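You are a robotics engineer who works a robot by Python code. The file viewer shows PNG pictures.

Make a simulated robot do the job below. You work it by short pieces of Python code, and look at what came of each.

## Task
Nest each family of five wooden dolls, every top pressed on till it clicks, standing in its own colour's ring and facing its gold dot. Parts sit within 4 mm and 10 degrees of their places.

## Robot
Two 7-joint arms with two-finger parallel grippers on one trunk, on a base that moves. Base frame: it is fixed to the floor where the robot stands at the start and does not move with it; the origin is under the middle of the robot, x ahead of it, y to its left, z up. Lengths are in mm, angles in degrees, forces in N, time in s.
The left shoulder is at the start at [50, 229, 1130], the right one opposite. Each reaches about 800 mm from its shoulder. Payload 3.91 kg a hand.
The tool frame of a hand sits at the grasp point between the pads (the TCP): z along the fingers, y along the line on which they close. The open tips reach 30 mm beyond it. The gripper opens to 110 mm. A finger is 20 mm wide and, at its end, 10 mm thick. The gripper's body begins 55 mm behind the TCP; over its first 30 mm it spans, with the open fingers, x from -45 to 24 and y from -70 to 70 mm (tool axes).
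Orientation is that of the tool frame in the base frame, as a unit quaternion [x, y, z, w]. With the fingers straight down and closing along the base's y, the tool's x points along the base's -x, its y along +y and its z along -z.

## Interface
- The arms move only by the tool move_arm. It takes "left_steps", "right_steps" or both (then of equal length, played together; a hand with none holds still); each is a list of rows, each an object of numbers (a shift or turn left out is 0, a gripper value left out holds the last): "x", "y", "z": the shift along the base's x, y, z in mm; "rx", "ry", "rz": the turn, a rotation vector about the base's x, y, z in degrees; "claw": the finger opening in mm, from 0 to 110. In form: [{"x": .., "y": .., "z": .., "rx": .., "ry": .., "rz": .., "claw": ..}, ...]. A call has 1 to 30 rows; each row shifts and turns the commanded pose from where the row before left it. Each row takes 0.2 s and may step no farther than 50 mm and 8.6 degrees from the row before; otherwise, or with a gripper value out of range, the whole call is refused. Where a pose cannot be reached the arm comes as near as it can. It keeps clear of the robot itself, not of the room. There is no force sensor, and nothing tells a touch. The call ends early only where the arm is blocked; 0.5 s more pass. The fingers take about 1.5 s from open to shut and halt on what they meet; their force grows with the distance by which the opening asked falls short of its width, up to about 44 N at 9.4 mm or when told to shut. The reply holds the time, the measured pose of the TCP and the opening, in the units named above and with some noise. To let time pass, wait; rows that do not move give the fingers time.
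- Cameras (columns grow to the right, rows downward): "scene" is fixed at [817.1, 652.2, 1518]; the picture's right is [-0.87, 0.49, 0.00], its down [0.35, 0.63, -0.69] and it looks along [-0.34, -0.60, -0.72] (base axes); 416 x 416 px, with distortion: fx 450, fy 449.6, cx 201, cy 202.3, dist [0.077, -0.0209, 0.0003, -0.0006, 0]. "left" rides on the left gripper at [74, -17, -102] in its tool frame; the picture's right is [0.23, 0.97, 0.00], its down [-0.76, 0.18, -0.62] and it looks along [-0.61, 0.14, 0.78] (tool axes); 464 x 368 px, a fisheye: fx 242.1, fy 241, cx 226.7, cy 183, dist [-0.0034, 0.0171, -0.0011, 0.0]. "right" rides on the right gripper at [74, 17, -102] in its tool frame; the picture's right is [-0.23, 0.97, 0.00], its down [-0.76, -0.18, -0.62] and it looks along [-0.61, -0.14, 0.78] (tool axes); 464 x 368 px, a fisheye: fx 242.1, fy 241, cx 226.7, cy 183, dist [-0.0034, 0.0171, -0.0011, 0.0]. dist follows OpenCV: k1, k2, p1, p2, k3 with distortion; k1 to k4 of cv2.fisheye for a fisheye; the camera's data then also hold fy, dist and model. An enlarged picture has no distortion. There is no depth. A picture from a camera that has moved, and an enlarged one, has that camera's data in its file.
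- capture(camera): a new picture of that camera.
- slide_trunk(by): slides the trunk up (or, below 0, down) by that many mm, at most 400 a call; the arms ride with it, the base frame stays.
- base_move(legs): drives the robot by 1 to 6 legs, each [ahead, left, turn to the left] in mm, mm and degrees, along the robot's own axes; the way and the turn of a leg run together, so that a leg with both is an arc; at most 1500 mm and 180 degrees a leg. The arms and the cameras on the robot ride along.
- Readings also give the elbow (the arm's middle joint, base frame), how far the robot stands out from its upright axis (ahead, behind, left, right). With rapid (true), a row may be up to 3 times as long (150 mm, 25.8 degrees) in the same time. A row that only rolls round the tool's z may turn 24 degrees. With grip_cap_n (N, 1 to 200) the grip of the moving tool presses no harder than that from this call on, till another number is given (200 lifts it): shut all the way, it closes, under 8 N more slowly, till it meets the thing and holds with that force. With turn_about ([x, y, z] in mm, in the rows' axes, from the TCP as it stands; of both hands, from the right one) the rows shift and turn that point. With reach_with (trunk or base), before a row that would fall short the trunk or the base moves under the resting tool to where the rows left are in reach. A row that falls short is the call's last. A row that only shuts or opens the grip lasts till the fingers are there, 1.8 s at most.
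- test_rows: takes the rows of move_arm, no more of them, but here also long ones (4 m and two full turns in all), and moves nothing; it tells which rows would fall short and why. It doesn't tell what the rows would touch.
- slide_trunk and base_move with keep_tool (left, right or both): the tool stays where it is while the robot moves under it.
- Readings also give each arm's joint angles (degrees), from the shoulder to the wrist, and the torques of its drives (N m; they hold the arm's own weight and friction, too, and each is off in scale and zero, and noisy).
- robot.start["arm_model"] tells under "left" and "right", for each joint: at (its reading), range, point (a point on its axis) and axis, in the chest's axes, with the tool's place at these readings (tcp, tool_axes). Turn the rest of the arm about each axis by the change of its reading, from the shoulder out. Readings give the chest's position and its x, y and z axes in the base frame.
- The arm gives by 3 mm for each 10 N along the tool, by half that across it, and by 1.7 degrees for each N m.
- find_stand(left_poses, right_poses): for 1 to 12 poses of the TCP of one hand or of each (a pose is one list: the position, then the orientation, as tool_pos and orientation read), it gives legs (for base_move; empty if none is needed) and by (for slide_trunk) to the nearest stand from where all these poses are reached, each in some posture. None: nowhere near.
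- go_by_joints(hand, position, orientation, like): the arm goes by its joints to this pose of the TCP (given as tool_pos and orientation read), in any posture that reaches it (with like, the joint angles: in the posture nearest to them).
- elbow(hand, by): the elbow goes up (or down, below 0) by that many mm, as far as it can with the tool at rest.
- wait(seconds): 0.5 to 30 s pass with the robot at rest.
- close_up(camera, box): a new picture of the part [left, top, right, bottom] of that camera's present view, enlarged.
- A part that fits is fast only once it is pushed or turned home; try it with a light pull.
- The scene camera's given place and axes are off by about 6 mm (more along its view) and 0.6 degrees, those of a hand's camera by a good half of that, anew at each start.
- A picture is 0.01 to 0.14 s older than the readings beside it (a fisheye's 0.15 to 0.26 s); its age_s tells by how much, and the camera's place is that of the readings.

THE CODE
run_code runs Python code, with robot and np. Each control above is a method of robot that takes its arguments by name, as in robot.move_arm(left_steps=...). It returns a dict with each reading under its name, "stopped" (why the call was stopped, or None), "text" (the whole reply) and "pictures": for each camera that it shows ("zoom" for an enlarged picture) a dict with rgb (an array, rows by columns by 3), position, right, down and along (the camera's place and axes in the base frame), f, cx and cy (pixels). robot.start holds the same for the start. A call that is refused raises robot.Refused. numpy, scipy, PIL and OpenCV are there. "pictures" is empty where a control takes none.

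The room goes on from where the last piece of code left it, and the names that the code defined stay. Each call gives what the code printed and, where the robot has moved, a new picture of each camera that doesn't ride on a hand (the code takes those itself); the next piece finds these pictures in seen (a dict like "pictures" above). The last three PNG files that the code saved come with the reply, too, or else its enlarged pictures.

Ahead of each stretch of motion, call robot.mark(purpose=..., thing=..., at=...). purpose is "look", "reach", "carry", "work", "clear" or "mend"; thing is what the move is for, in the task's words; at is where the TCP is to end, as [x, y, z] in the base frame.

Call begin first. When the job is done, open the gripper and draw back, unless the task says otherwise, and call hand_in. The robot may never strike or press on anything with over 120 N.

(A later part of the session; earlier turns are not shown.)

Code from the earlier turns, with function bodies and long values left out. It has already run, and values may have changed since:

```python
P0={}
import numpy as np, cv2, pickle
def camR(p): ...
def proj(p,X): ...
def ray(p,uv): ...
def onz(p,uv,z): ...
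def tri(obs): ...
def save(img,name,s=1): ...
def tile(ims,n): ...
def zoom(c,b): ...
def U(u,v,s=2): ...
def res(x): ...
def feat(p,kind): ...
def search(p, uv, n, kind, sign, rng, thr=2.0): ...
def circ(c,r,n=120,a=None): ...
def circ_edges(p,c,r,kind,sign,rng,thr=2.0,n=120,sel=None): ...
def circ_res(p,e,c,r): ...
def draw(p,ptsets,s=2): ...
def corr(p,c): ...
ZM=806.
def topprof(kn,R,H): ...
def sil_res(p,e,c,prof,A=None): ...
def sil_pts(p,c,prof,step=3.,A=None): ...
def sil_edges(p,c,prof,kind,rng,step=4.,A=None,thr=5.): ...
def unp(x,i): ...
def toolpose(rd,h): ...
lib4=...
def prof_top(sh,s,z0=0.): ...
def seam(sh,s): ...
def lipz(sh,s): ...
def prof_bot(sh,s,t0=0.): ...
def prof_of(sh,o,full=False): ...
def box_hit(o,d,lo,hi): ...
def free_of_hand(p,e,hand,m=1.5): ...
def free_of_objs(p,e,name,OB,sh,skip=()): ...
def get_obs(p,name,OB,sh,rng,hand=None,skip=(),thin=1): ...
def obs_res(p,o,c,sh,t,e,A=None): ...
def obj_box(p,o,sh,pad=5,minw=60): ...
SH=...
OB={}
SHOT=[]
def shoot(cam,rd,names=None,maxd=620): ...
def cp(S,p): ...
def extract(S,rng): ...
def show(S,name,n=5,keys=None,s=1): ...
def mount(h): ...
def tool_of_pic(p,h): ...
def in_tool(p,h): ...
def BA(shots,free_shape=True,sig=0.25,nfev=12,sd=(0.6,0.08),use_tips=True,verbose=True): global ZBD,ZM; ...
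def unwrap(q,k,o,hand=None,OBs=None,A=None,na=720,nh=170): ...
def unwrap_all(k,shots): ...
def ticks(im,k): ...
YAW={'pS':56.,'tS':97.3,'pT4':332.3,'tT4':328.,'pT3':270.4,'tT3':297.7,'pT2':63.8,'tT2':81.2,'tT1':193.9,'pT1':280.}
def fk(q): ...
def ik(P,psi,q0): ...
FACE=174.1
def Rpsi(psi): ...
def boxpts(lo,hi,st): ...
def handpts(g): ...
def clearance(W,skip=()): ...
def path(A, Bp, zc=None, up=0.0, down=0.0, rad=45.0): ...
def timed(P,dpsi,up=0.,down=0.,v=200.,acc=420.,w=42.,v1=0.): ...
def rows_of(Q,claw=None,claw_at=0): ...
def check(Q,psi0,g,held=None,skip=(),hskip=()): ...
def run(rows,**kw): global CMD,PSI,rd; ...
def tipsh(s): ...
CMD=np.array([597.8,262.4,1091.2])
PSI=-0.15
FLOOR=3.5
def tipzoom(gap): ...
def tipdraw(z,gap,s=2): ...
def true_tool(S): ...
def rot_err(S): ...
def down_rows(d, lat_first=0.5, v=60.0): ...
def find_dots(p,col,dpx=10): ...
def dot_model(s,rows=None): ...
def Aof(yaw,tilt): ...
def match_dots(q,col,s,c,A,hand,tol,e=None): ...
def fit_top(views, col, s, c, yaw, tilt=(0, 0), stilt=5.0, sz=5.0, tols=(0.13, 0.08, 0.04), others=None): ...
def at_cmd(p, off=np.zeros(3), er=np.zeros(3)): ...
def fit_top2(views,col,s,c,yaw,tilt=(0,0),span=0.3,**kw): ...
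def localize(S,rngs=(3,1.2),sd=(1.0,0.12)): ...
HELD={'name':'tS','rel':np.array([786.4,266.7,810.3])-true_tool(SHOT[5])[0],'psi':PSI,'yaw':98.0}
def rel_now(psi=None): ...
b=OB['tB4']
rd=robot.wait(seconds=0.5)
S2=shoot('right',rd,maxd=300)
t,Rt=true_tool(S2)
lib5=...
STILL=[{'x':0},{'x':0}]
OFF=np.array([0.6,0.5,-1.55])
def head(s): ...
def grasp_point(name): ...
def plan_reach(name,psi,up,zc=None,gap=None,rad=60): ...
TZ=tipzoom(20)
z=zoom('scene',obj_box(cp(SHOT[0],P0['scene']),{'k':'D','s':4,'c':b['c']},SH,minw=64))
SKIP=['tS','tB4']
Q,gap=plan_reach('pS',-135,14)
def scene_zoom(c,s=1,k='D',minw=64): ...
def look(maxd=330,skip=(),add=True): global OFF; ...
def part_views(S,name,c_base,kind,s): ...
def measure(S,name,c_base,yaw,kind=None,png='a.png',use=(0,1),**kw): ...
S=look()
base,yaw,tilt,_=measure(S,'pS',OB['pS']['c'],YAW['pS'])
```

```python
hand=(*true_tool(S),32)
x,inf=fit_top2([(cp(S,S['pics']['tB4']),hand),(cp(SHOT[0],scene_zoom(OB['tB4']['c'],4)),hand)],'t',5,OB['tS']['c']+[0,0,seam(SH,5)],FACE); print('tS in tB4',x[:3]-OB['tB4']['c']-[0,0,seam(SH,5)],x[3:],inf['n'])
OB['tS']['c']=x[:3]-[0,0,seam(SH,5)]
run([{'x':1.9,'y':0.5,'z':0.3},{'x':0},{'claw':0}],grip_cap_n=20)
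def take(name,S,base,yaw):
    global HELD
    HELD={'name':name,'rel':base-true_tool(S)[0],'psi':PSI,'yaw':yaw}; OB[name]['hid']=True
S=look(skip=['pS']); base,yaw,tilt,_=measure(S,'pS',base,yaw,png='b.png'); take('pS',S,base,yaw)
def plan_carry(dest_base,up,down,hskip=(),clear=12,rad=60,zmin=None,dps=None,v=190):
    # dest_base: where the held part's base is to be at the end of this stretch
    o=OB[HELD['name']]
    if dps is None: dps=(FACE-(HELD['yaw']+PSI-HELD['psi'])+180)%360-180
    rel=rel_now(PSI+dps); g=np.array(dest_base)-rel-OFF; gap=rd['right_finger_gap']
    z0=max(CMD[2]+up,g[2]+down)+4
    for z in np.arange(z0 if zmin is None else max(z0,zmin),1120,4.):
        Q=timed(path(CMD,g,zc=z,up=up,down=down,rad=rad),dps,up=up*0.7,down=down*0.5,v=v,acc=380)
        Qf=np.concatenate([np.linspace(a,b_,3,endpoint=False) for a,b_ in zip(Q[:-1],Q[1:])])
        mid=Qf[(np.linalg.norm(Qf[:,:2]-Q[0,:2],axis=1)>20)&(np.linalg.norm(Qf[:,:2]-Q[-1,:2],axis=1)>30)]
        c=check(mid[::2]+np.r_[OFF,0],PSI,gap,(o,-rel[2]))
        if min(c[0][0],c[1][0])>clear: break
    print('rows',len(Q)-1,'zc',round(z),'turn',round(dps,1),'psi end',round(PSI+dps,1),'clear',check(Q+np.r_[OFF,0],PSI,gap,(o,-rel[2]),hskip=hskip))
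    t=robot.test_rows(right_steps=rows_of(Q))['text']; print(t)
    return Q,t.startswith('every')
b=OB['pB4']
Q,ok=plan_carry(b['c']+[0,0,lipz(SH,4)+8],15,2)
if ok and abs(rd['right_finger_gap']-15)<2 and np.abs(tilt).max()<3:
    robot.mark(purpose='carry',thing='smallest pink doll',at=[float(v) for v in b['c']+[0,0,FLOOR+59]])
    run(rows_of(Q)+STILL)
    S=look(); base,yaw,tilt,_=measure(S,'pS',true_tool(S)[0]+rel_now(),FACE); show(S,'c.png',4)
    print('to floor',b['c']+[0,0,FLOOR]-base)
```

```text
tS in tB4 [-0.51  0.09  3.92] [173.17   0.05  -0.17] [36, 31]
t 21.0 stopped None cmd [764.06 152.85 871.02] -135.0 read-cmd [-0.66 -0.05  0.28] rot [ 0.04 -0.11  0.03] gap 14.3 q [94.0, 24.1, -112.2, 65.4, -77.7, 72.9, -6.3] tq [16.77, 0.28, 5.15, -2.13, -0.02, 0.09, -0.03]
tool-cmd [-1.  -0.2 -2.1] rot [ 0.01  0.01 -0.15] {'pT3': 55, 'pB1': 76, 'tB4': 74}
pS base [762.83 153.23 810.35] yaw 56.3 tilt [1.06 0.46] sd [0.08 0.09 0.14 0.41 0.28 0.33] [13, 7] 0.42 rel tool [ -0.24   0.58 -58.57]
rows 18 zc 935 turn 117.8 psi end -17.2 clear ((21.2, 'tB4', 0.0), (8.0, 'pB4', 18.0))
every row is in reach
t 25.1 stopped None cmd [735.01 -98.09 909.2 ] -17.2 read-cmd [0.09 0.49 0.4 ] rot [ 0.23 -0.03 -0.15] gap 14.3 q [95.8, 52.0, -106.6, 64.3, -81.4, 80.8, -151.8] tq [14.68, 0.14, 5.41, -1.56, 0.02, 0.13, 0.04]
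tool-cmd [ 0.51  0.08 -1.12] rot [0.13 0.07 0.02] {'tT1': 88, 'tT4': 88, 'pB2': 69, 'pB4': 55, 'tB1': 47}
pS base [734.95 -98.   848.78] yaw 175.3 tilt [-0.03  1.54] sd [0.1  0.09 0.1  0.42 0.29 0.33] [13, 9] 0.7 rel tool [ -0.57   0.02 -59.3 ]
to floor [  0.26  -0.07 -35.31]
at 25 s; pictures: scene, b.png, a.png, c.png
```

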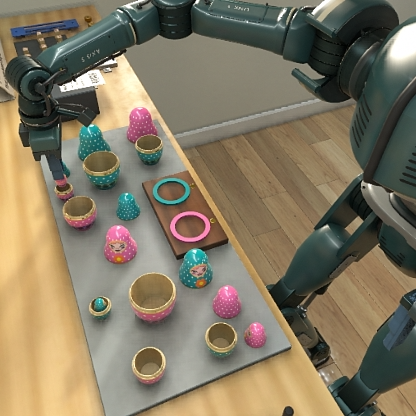

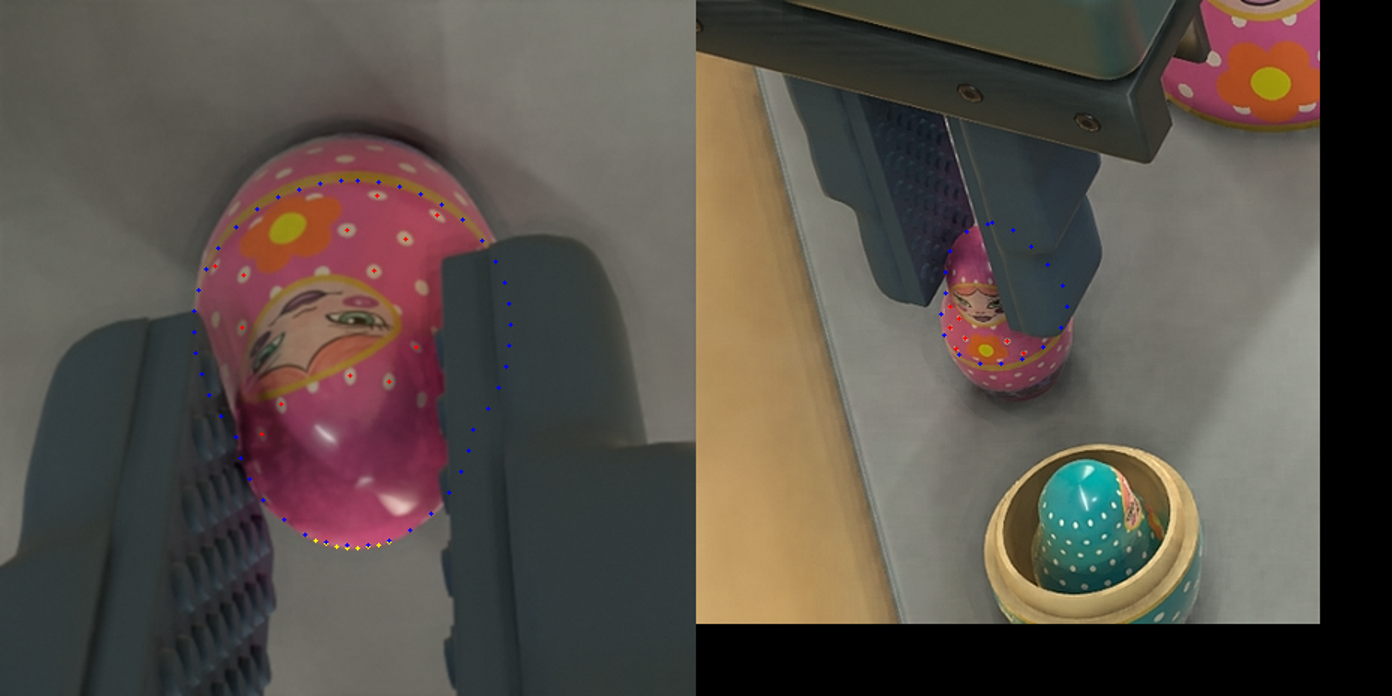

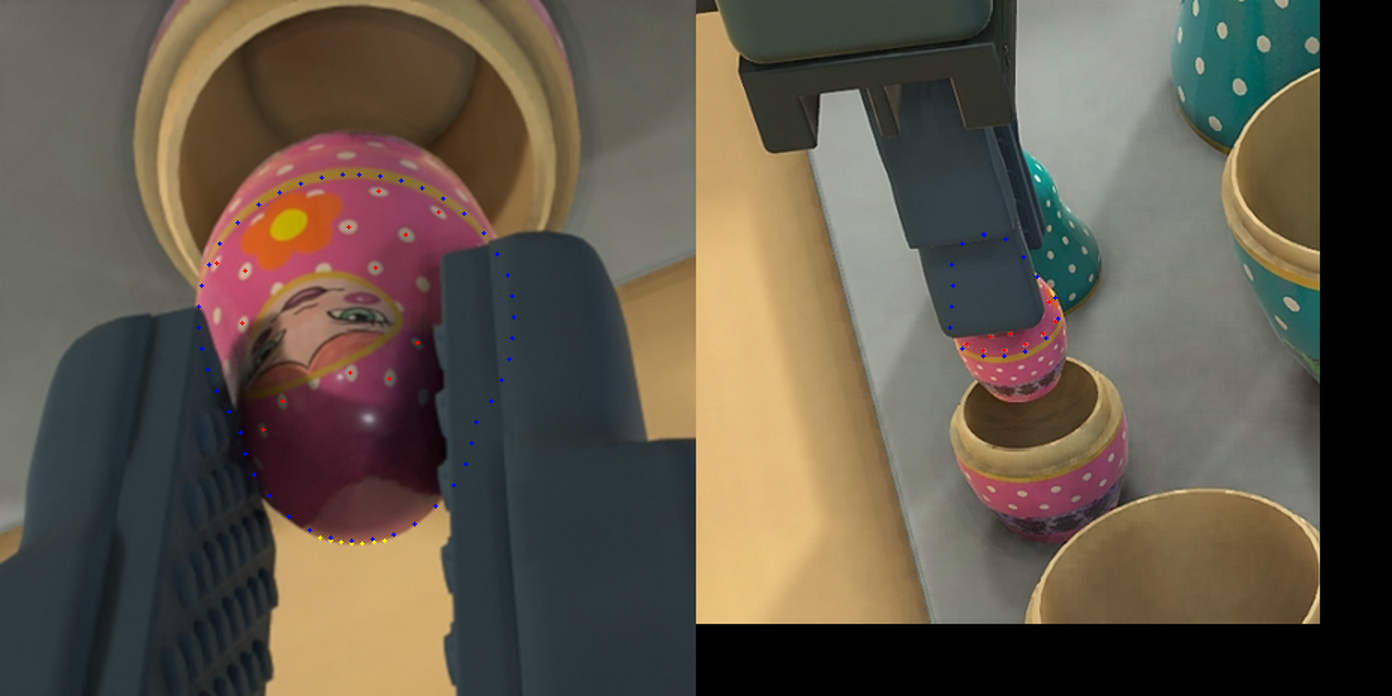

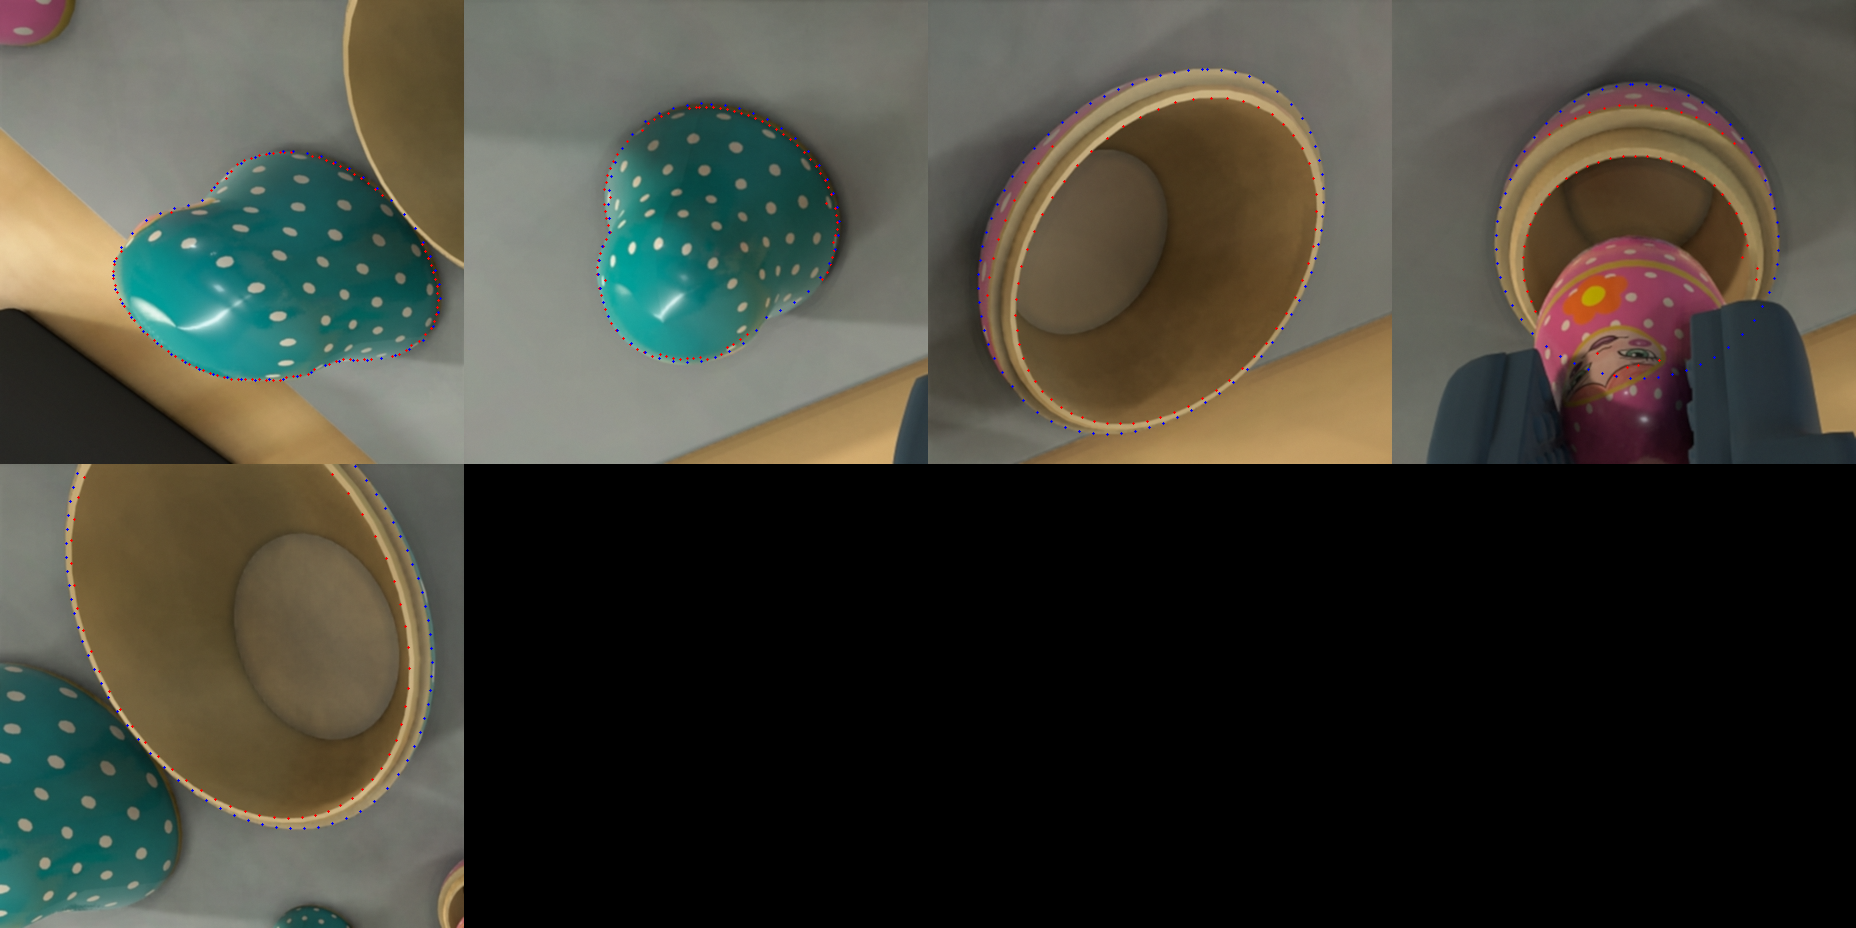

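```python
HELD.update(rel=base-true_tool(S)[0],psi=PSI,yaw=yaw)
def down_turn(d,dpsi=0.,v=60.):
    R=down_rows(d,v=v); n=max(1,len(R)//2)
    for r in R[:n]: r['rz']=float(dpsi/n)
    return R
run(down_turn([0.3,-0.05,-34.9],FACE-yaw)+STILL)
S=look(add=False); base=true_tool(S)[0]+rel_now(); d=base-b['c']-[0,0,FLOOR]; print('base - floor centre',d)
if abs(d[2])<1.0 and np.hypot(*d[:2])<1.3:
    robot.mark(purpose='clear',thing='smallest pink doll',at=[float(v) for v in CMD+[0,0,15]])
    run([{'claw':28}])
    OB['pS'].update(hid=False,c=np.r_[base[:2],ZM+FLOOR],ep=1,fz=True); OB['pB4']['inner']='pS'
TZ=tipzoom(20); z=scene_zoom(b['c'],4); save(tile([TZ['rgb'],z['rgb']],2),'a.png',1.5)
```

```text
t 26.6 stopped None cmd [735.31 -98.14 874.3 ] -18.4 read-cmd [-0.71 -0.36  0.2 ] rot [ 0.21 -0.15 -0.33] gap 14.3 q [92.1, 51.1, -108.0, 63.0, -81.1, 76.0, -151.0] tq [14.04, -0.19, 5.03, -1.71, 0.05, 0.08, 0.03]
tool-cmd [-0.71 -0.38 -1.21] rot [ 0.16 -0.05 -0.12] {'tT1': 78, 'tT4': 105, 'pB2': 72, 'pB4': 34, 'tB1': 48}
base - floor centre [-1.17 -0.42  0.32]
t 27.2 stopped None cmd [735.31 -98.14 874.3 ] -18.4 read-cmd [-0.71 -0.16  0.1 ] rot [ 0.21 -0.15 -0.21] gap 28.8 q [92.1, 51.1, -108.0, 63.0, -81.1, 76.0, -151.0] tq [14.65, 0.52, 5.14, -1.77, 0.05, 0.12, -0.01]
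at 27 s; pictures: scene, a.png
```

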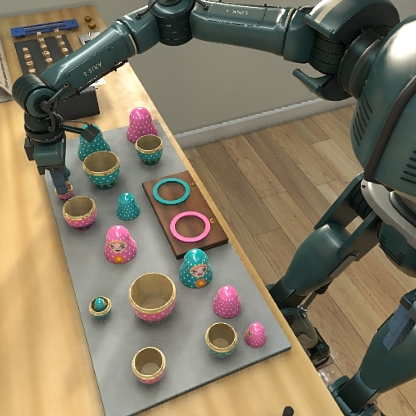

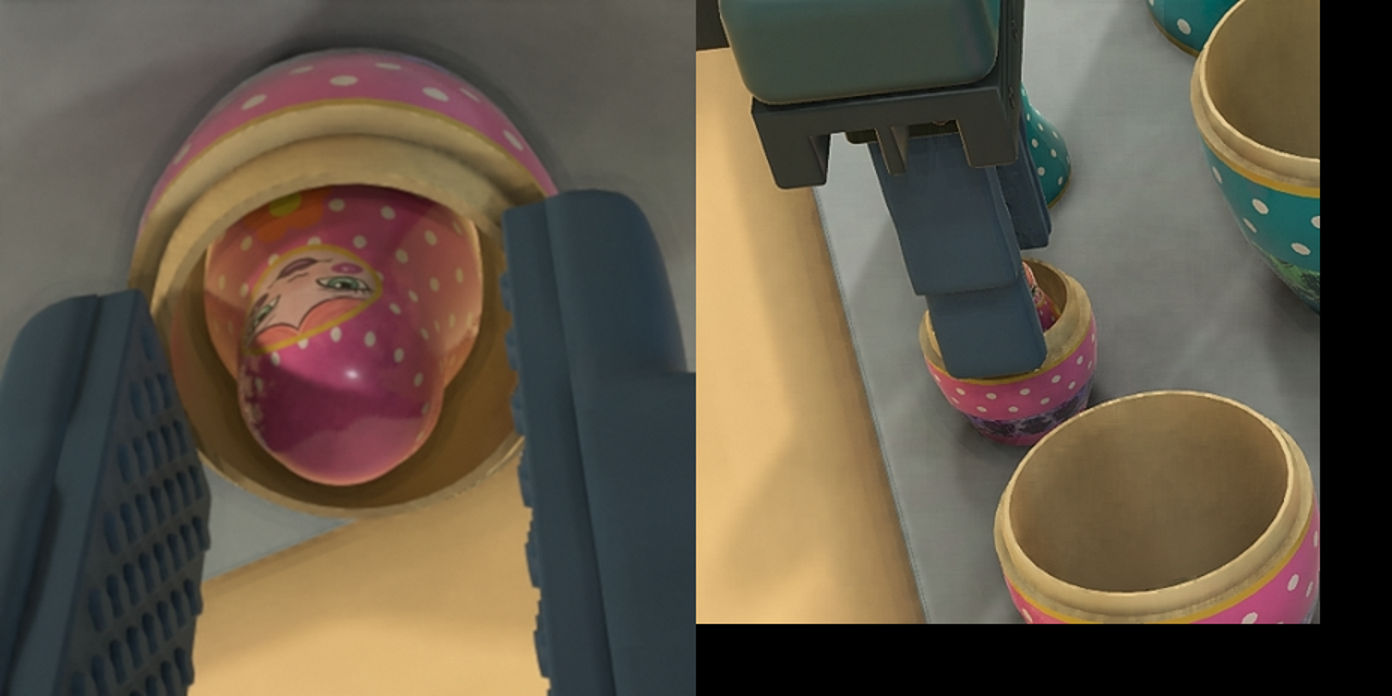

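```python
BA(SHOT,nfev=5)
OFF=np.array([-0.4,-0.2,-1.3]); SKIP=['pS','pB4']
Q,gap=plan_reach('tT4',-30,13); t=robot.test_rows(right_steps=rows_of(Q))['text']; print(t)
if t.startswith('every'):
    robot.mark(purpose='reach',thing='small teal top',at=[float(v) for v in grasp_point('tT4')])
    run(rows_of(Q,claw=gap,claw_at=2)+STILL)
    S=look(); base,yaw,tilt,_=measure(S,'tT4',OB['tT4']['c'],YAW['tT4']); show(S,'b.png',4); save(S['p']['rgb'],'c.png',2)
```

```text
it 2 med 0.18 ZM,ZBD [811.38 827.44] [0.45 0.44] tip [9.68 0.69 0.19]
scene [ 1.72  2.98  6.25  0.47 -0.08 -0.32] [0.67 0.57 0.78 0.03 0.05 0.04]
right [ 2.29  2.41 -4.5   0.24 -0.37 -0.15] [0.15 0.2  0.36 0.05 0.05 0.04]
left [ 0.18 -2.65 -0.43 -0.02 -0.42 -0.35] [0.31 0.36 0.34 0.12 0.1  0.05]
[array([ 0.09, -0.01,  0.13,  0.01, -0.  ,  0.04]), array([-0.71,  0.12,  0.09, -0.01, -0.07, -0.02]), array([ 1.2 , -0.13, -0.16,  0.02,  0.04, -0.01]), array([-1.64,  0.98, -2.26, -0.04, -0.12,  0.  ]), array([-0.77,  0.9 , -0.13, -0.05, -0.05, -0.03]), array([-0.4 ,  1.89, -1.86,  0.35,  0.08,  0.19]), array([ 0.54,  0.1 ,  0.13, -0.06, -0.01,  0.01]), array([-0.27, -0.56,  0.79,  0.03, -0.05,  0.06]), array([ 0.01, -0.08,  0.56, -0.01, -0.01,  0.04]), array([-0.73,  1.03,  0.26, -0.03,  0.02, -0.07])]
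{'R': array([38.89, 31.93, 25.12, 18.3 , 11.41]), 'ht': array([1.92]), 'hs': array([1.41]), 'kn': array([0.98, 0.9 , 0.8 , 0.73, 0.7 , 0.68, 0.58, 0.45]), 'kb': array([0.66, 0.85, 0.96, 0.99]), 'w': array([4.]), 'rr': array([39.99, 30.75]), 'rh': array([4.5])}
rows 6 zc 897.2982161804275 gap 42 clear all (4.2, 'pB4', 0.0) others (23.5, 'pB2', 0.0)
every row is in reach
t 28.9 stopped None cmd [ 720.69 -173.62  862.82] -30.0 read-cmd [-0.69  1.32  0.18] rot [-0.19  0.17  0.2 ] gap 41.8 q [89.2, 54.5, -106.8, 54.2, -80.1, 75.8, -151.7] tq [14.46, 1.08, 4.57, -1.62, -0.06, 0.11, 0.05]
tool-cmd [-1.08  2.35 -0.65] rot [-0.18  0.32  0.09] {'tT1': 103, 'tT4': 109, 'pB4': 76}
tT4 base [ 720.18 -173.57  811.35] yaw 328.4 tilt [0.46 0.4 ] sd [0.07 0.07 0.06 0.17 0.15 0.14] [38, 20] 0.57 rel tool [  0.58  -2.29 -50.82]
at 29 s; pictures: scene, a.png, b.png, c.png
```

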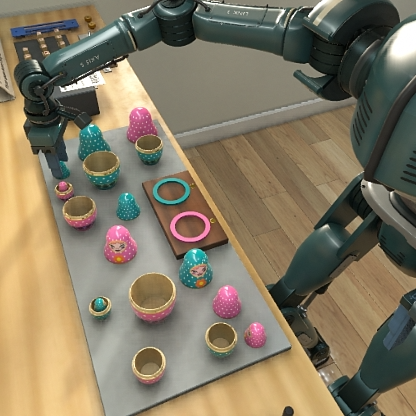

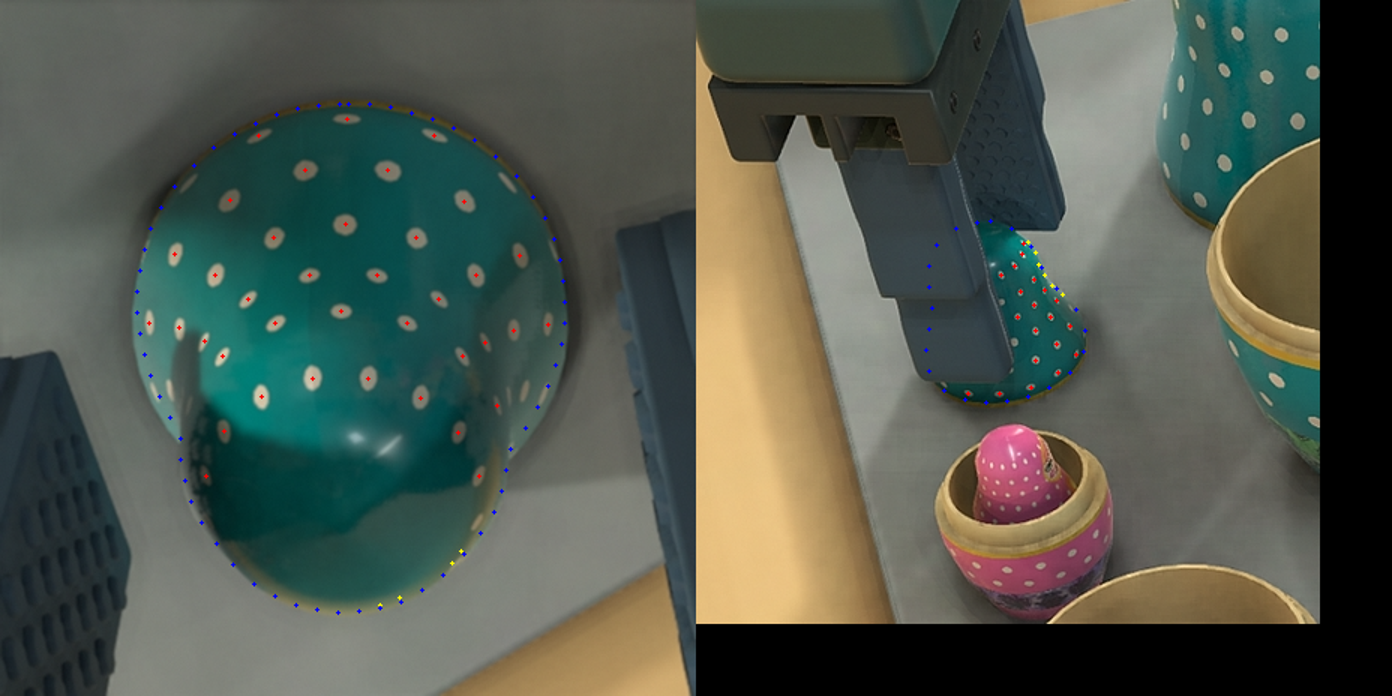

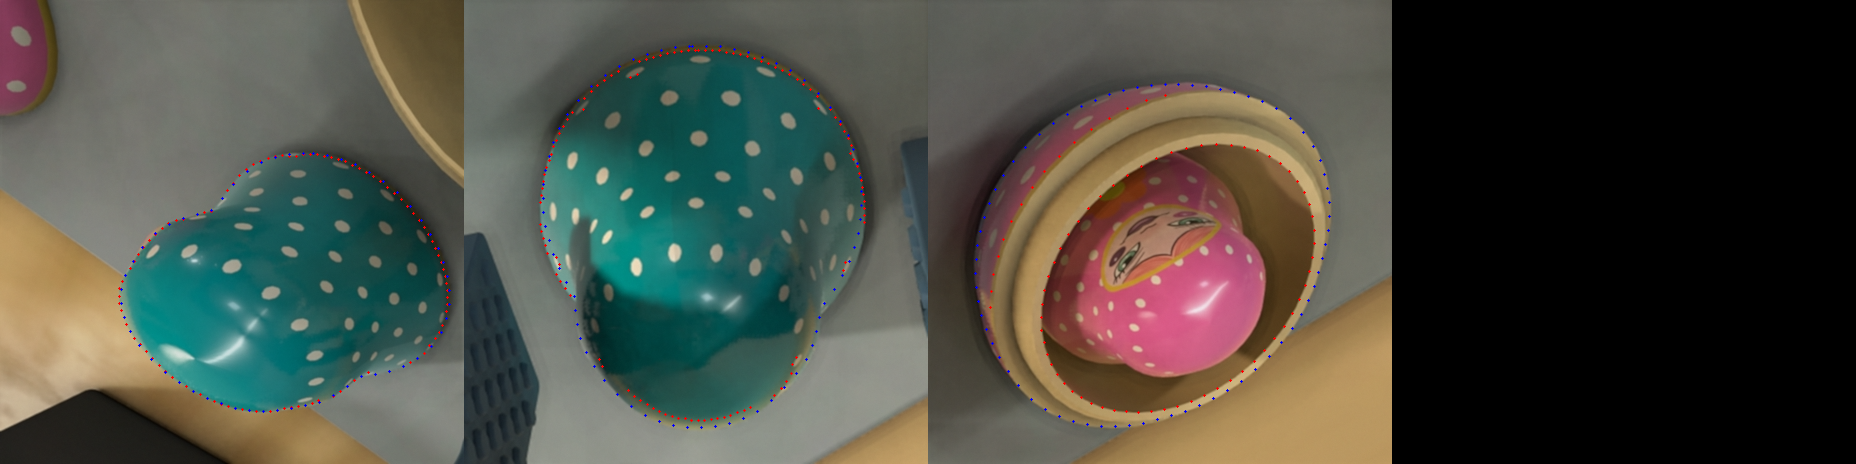

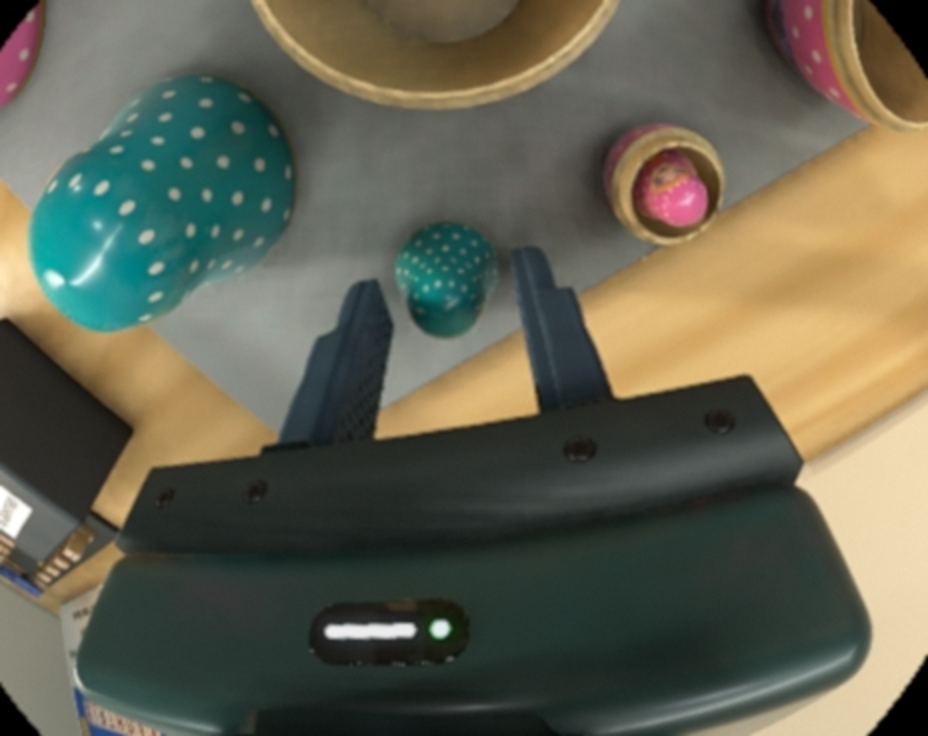

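```python
lib4=lib4.replace("    me=OB[name]; dm=","    for o in OB.values():\n        if o.get('held'): ok&=sil_res(p,e,o['c'],prof_of(sh,o,True))>1.5\n    me=OB[name]; dm="); open('lib4.py','w').write(lib4); exec(lib4)
_look=look
def look(**kw):
    if HELD is not None:
        o=OB[HELD['name']]; o['held']=True; o['c']=CMD+OFF+rel_now()
    return _look(**kw)
def drop_held():
    global HELD
    OB[HELD['name']]['held']=False; HELD=None
HELD=None
def grip(name,S,base,cap=35):
    d=base+(grasp_point(name)-OB[name]['c'])-true_tool(S)[0]; print('centre by',d)
    rows=[] if np.abs(d).max()<0.9 else [{'x':float(d[0]),'y':float(d[1]),'z':float(d[2])}]
    run(rows+[{'claw':0}],grip_cap_n=cap)
grip('tT4',S,base)
S=look(skip=['tT4']); base,yaw,tilt,_=measure(S,'tT4',base,yaw,png='b.png'); take('tT4',S,base,yaw)
b=OB['tB4']; OFF=np.array([0.2,0.1,-1.0])
Q,ok=plan_carry(b['c']+[0,0,lipz(SH,4)+3.5],8,12,hskip=['tS'])
if ok and abs(rd['right_finger_gap']-24)<3 and np.abs(tilt).max()<3:
    robot.mark(purpose='carry',thing='small teal top',at=[float(v) for v in b['c']+[0,0,seam(SH,4)]-HELD['rel']])
    run(rows_of(Q)+STILL)
    S=look(); base,yaw,tilt,_=measure(S,'tT4',true_tool(S)[0]+rel_now(),FACE); show(S,'c.png',4)
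    print('to seat',b['c']+[0,0,seam(SH,4)]-base)
```

```text
centre by [ 0.58 -2.29 -0.68]
t 30.0 stopped None cmd [ 721.26 -175.92  862.13] -30.0 read-cmd [-0.96  2.02  0.17] rot [-0.08  0.14 -0.02] gap 24.3 q [89.0, 54.3, -106.7, 53.4, -80.0, 75.8, -152.3] tq [13.76, 0.68, 4.81, -2.17, 0.06, 0.11, -0.06]
tool-cmd [-0.84  2.61 -0.07] rot [-0.2   0.14  0.1 ] {'tT1': 103, 'pB4': 77}
tT4 base [ 720.49 -173.37  811.44] yaw 328.4 tilt [0.7  0.19] sd [0.07 0.07 0.06 0.18 0.14 0.15] [31, 22] 0.65 rel tool [  0.06  -0.07 -50.61]
rows 23 zc 926 turn -154.3 psi end -184.3 clear ((17.0, 'tS', 23.0), (4.6, 'tB4', 23.0))
every row is in reach
t 35.3 stopped None cmd [765.45 211.18 897.6 ] -184.3 read-cmd [ 0.15 -0.08 -1.1 ] rot [ 0.01  0.23 -0.18] gap 24.3 q [97.0, 16.1, -112.8, 62.1, -73.8, 75.1, 46.7] tq [17.31, 0.79, 4.78, -2.31, 0.0, 0.02, 0.02]
tool-cmd [-0.61  0.31 -0.95] rot [0.14 0.04 0.32] {'pT2': 63, 'tT3': 17, 'pB2': 53, 'pB3': 69, 'tB4': 15}
tT4 base [764.49 211.58 845.63] yaw 174.2 tilt [-0.46 -0.56] sd [0.05 0.08 0.09 0.14 0.17 0.14] [31, 10] 0.52 rel tool [ -0.35   0.09 -51.02]
to seat [ 1.08 -0.27 -8.44]
at 35 s; pictures: scene, b.png, a.png, c.png
```

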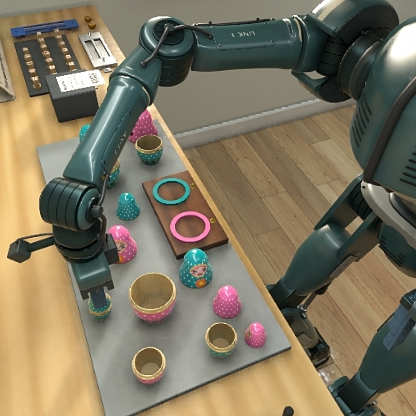

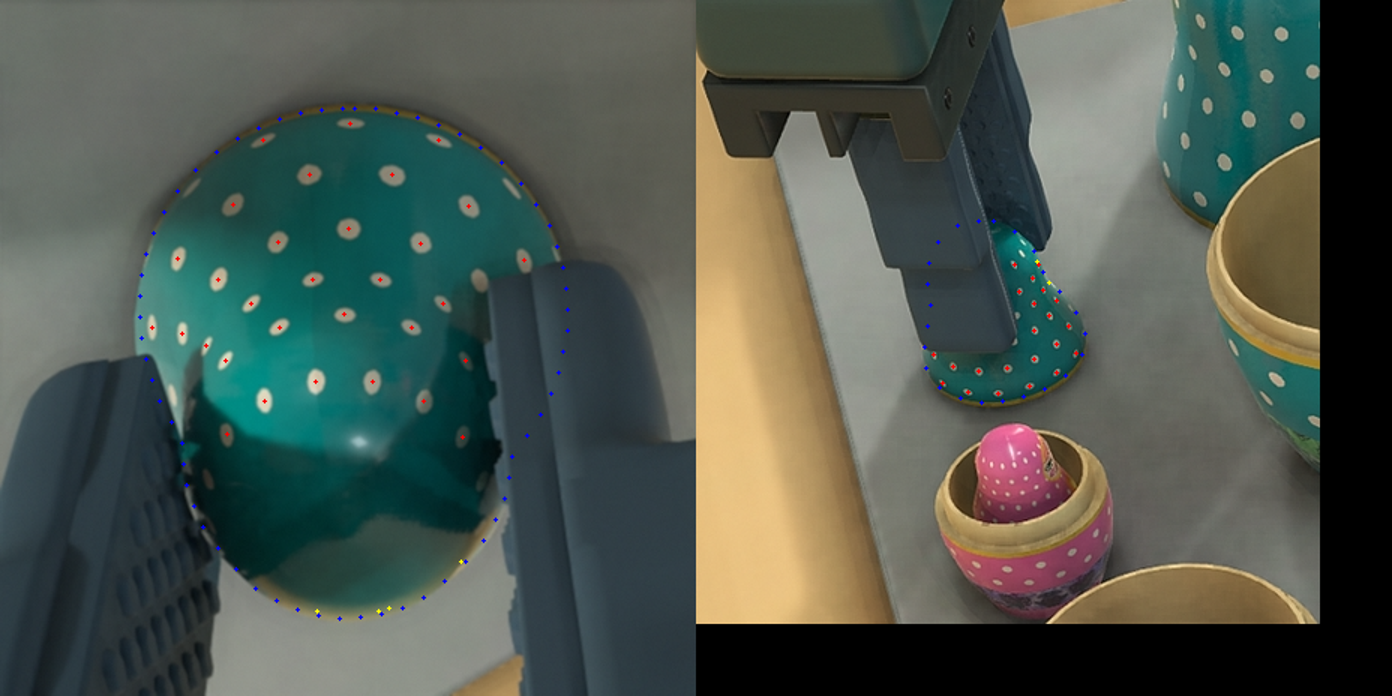

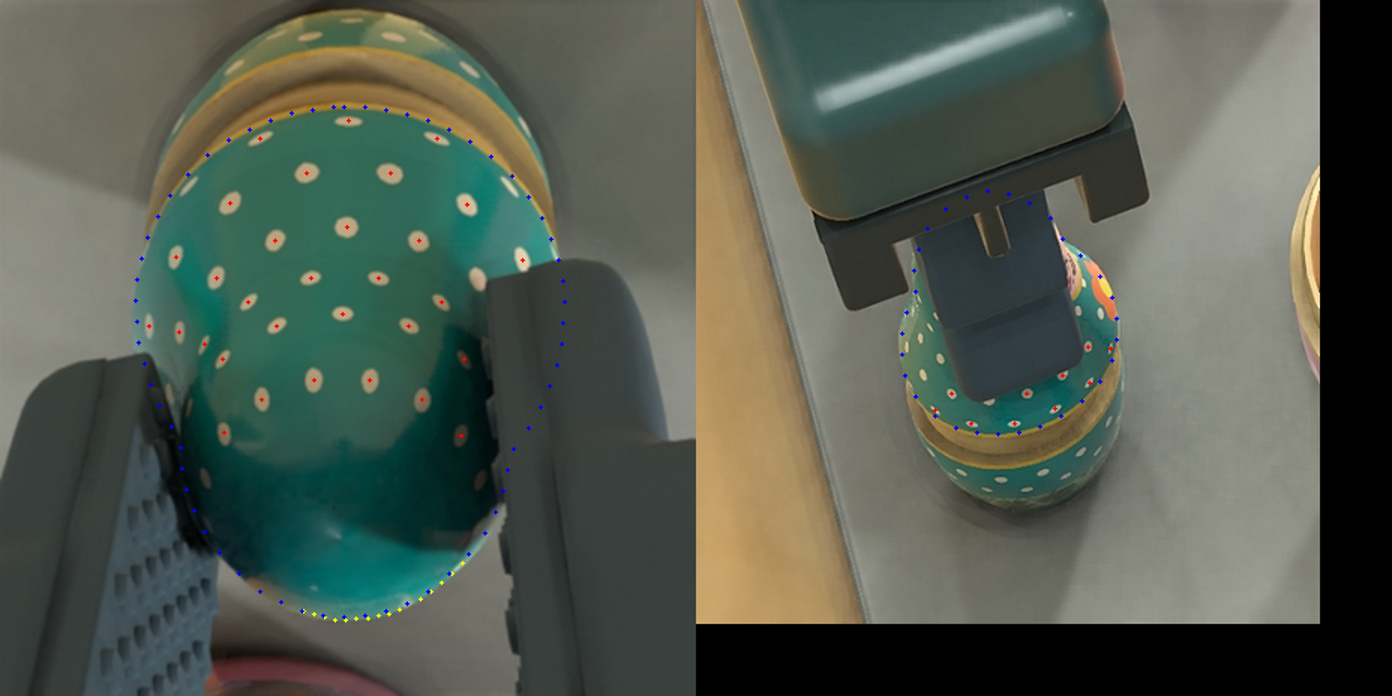

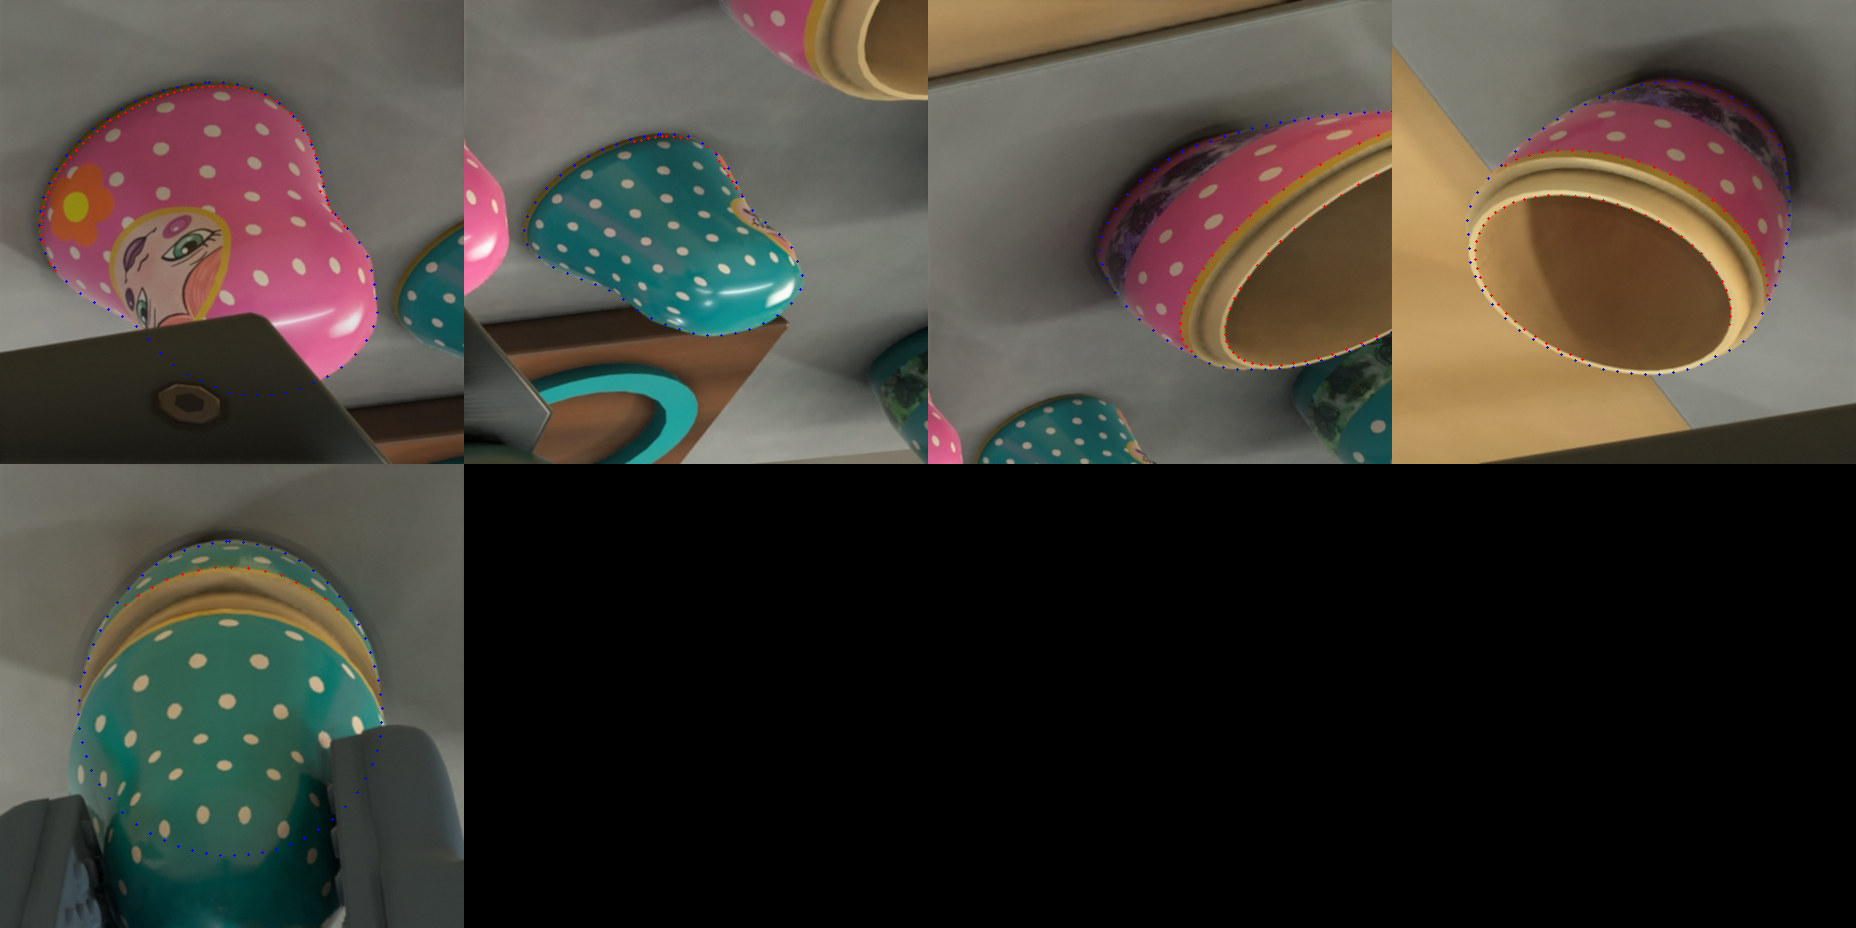

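```python
HELD.update(rel=base-true_tool(S)[0],psi=PSI,yaw=yaw); OFF=true_tool(S)[0]-CMD
robot.mark(purpose='work',thing='small teal top',at=[float(v) for v in b['c']+[0,0,seam(SH,4)]-HELD['rel']])
run([{'x':1.15,'y':-0.25,'z':-1},{'z':-2.5},{'z':-3},{'z':-2.5}]+STILL)
S=look(add=False,skip=['tB4']); base,yaw,tilt,_=measure(S,'tT4',true_tool(S)[0]+rel_now(),FACE)
print('to seat',b['c']+[0,0,seam(SH,4)]-base)
```

```text
t 36.7 stopped None cmd [766.6  210.93 888.6 ] -184.3 read-cmd [-0.1   0.07  0.1 ] rot [ 0.01  0.23 -0.18] gap 24.3 q [96.1, 15.7, -113.0, 61.1, -74.0, 74.5, 46.3] tq [16.28, 1.0, 4.63, -2.39, 0.02, 0.04, -0.01]
tool-cmd [-0.04  0.98  0.26] rot [ 0.1  -0.01 -0.18] {'pT2': 58, 'pB2': 44, 'pB3': 62}
tT4 base [766.22 211.93 837.69] yaw 173.9 tilt [-0.6  -0.59] sd [0.05 0.08 0.09 0.14 0.17 0.14] [31, 10] 0.51 rel tool [ -0.34   0.02 -51.17]
to seat [-0.65 -0.62 -0.51]
at 37 s; pictures: scene, a.png
```

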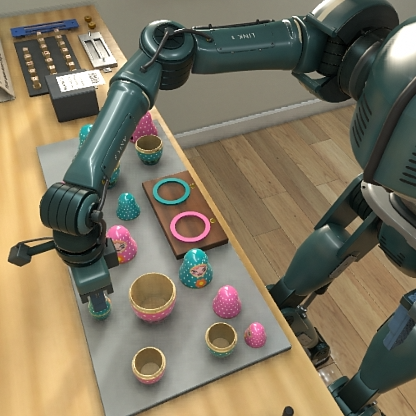

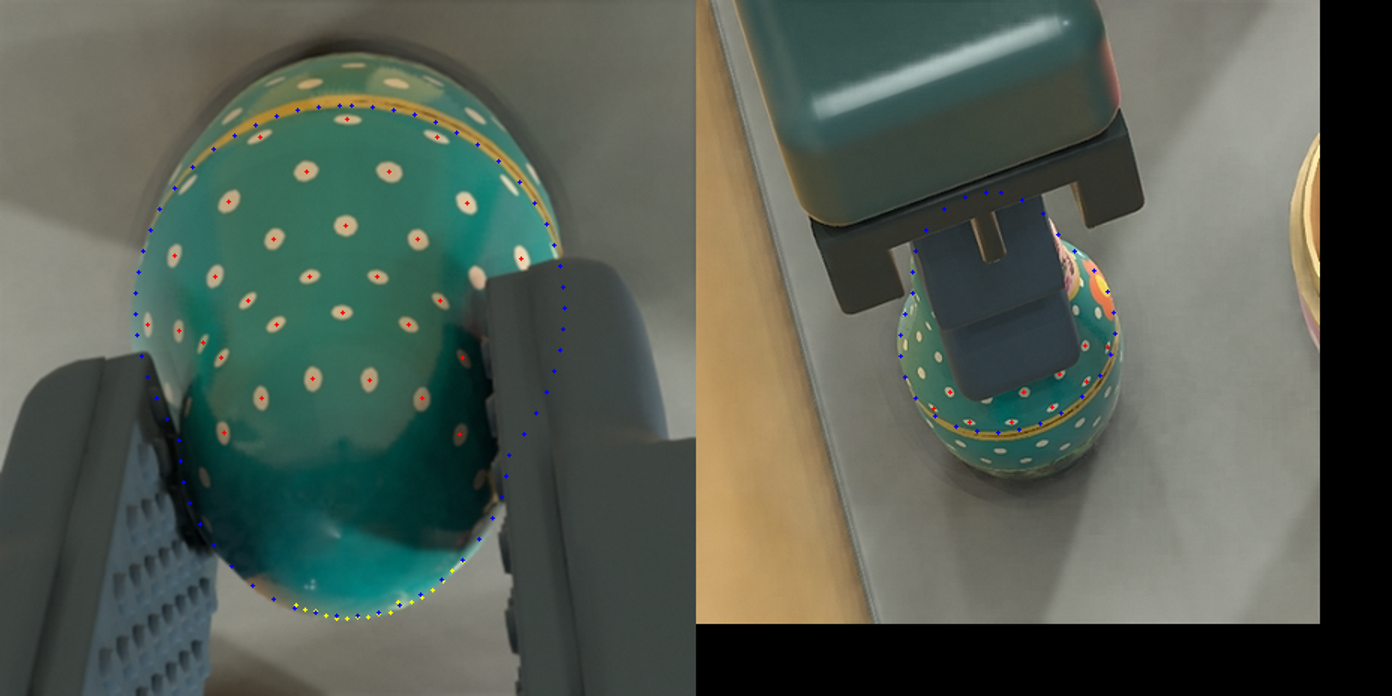

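```python
run([{'z':-2},{'z':-2},{'z':-2}]+STILL)
S=look(add=False,skip=['tB4']); base,yaw,tilt,_=measure(S,'tT4',true_tool(S)[0]+rel_now(),FACE)
print('to seat',b['c']+[0,0,seam(SH,4)]-base)
```

```text
t 37.7 stopped None cmd [766.6  210.93 882.6 ] -184.3 read-cmd [0.9  0.37 5.5 ] rot [ 0.12  0.11 -0.18] gap 24.3 q [95.8, 15.6, -112.9, 60.8, -74.1, 74.4, 46.2] tq [12.08, 0.16, 2.54, -1.43, -0.05, -0.19, 0.01]
tool-cmd [-0.15  0.88  5.18] rot [ 0.18 -0.09 -0.24] {'pT2': 57, 'pB2': 44, 'pB3': 59}
tT4 base [766.19 212.01 836.54] yaw 173.6 tilt [-0.36 -0.72] sd [0.05 0.08 0.09 0.14 0.18 0.14] [31, 10] 0.65 rel tool [ -0.27   0.21 -51.24]
to seat [-0.62 -0.7   0.65]
at 38 s; pictures: scene, a.png
```

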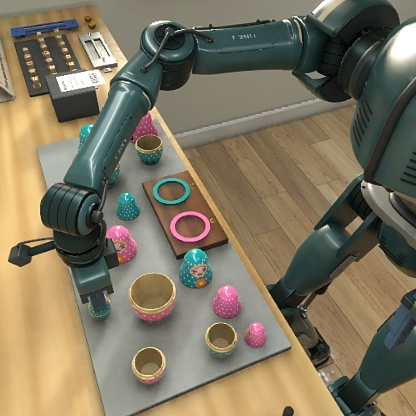

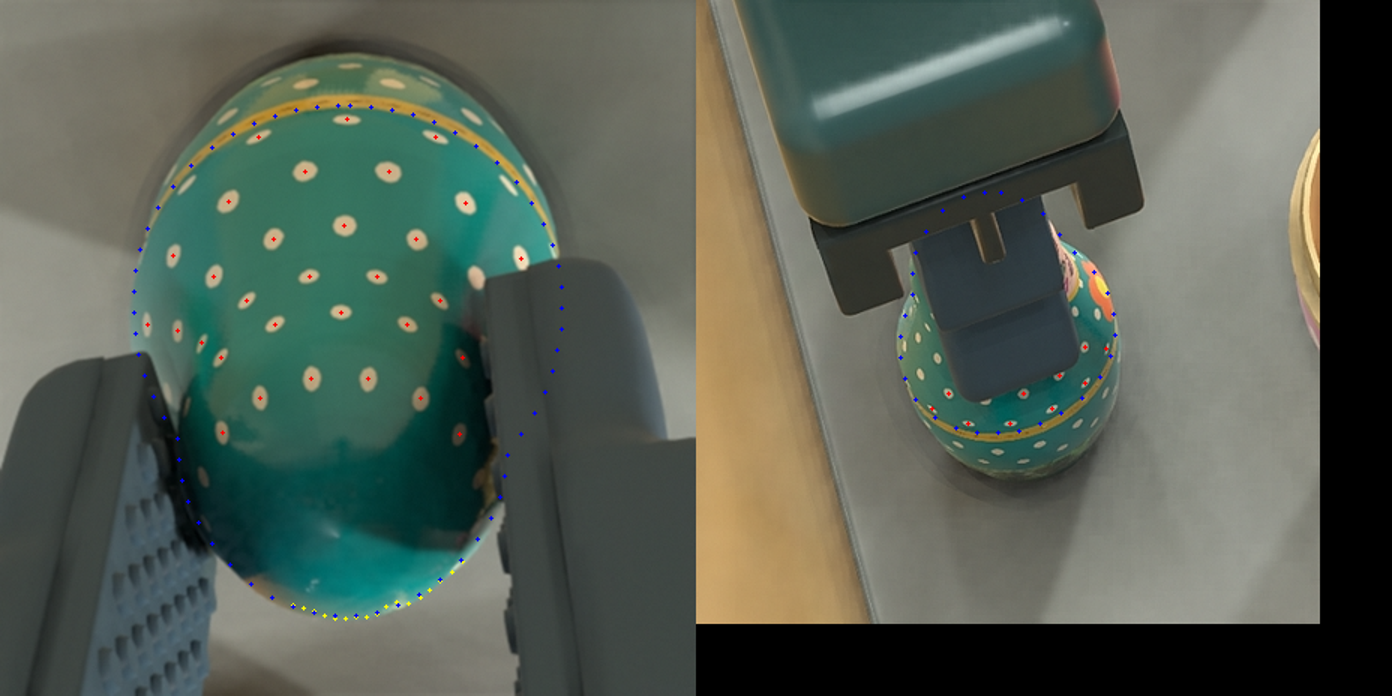

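```python
OB['tS']['hid']=True; OB['tB4']['hid']=True
run([{'z':4},{'z':7},{'z':8},{'z':5}]+STILL)
S=look(add=False); base,yaw,tilt,sm=measure(S,'tT4',true_tool(S)[0]+rel_now()-[0,0,seam(SH,4)],FACE,kind='D')
```

```text
t 39.0 stopped None cmd [766.6  210.93 906.6 ] -184.3 read-cmd [-1.6   0.67 -0.1 ] rot [ 0.01  0.23 -0.18] gap 24.3 q [97.7, 16.2, -112.2, 62.0, -73.5, 76.2, 46.6] tq [17.56, 0.06, 5.01, -2.67, 0.0, 0.14, 0.01]
tool-cmd [-1.05  1.01 -0.7 ] rot [ 0.1   0.07 -0.16] {'pT2': 78, 'pB2': 62, 'pB3': 84}
tT4 base [765.3  211.7  829.19] yaw 173.9 tilt [-0.55 -0.3 ] sd [0.05 0.08 0.08 0.13 0.17 0.13] [31, 10] 0.46 rel tool [ -0.25  -0.24 -76.7 ]
at 39 s; pictures: scene, a.png
```

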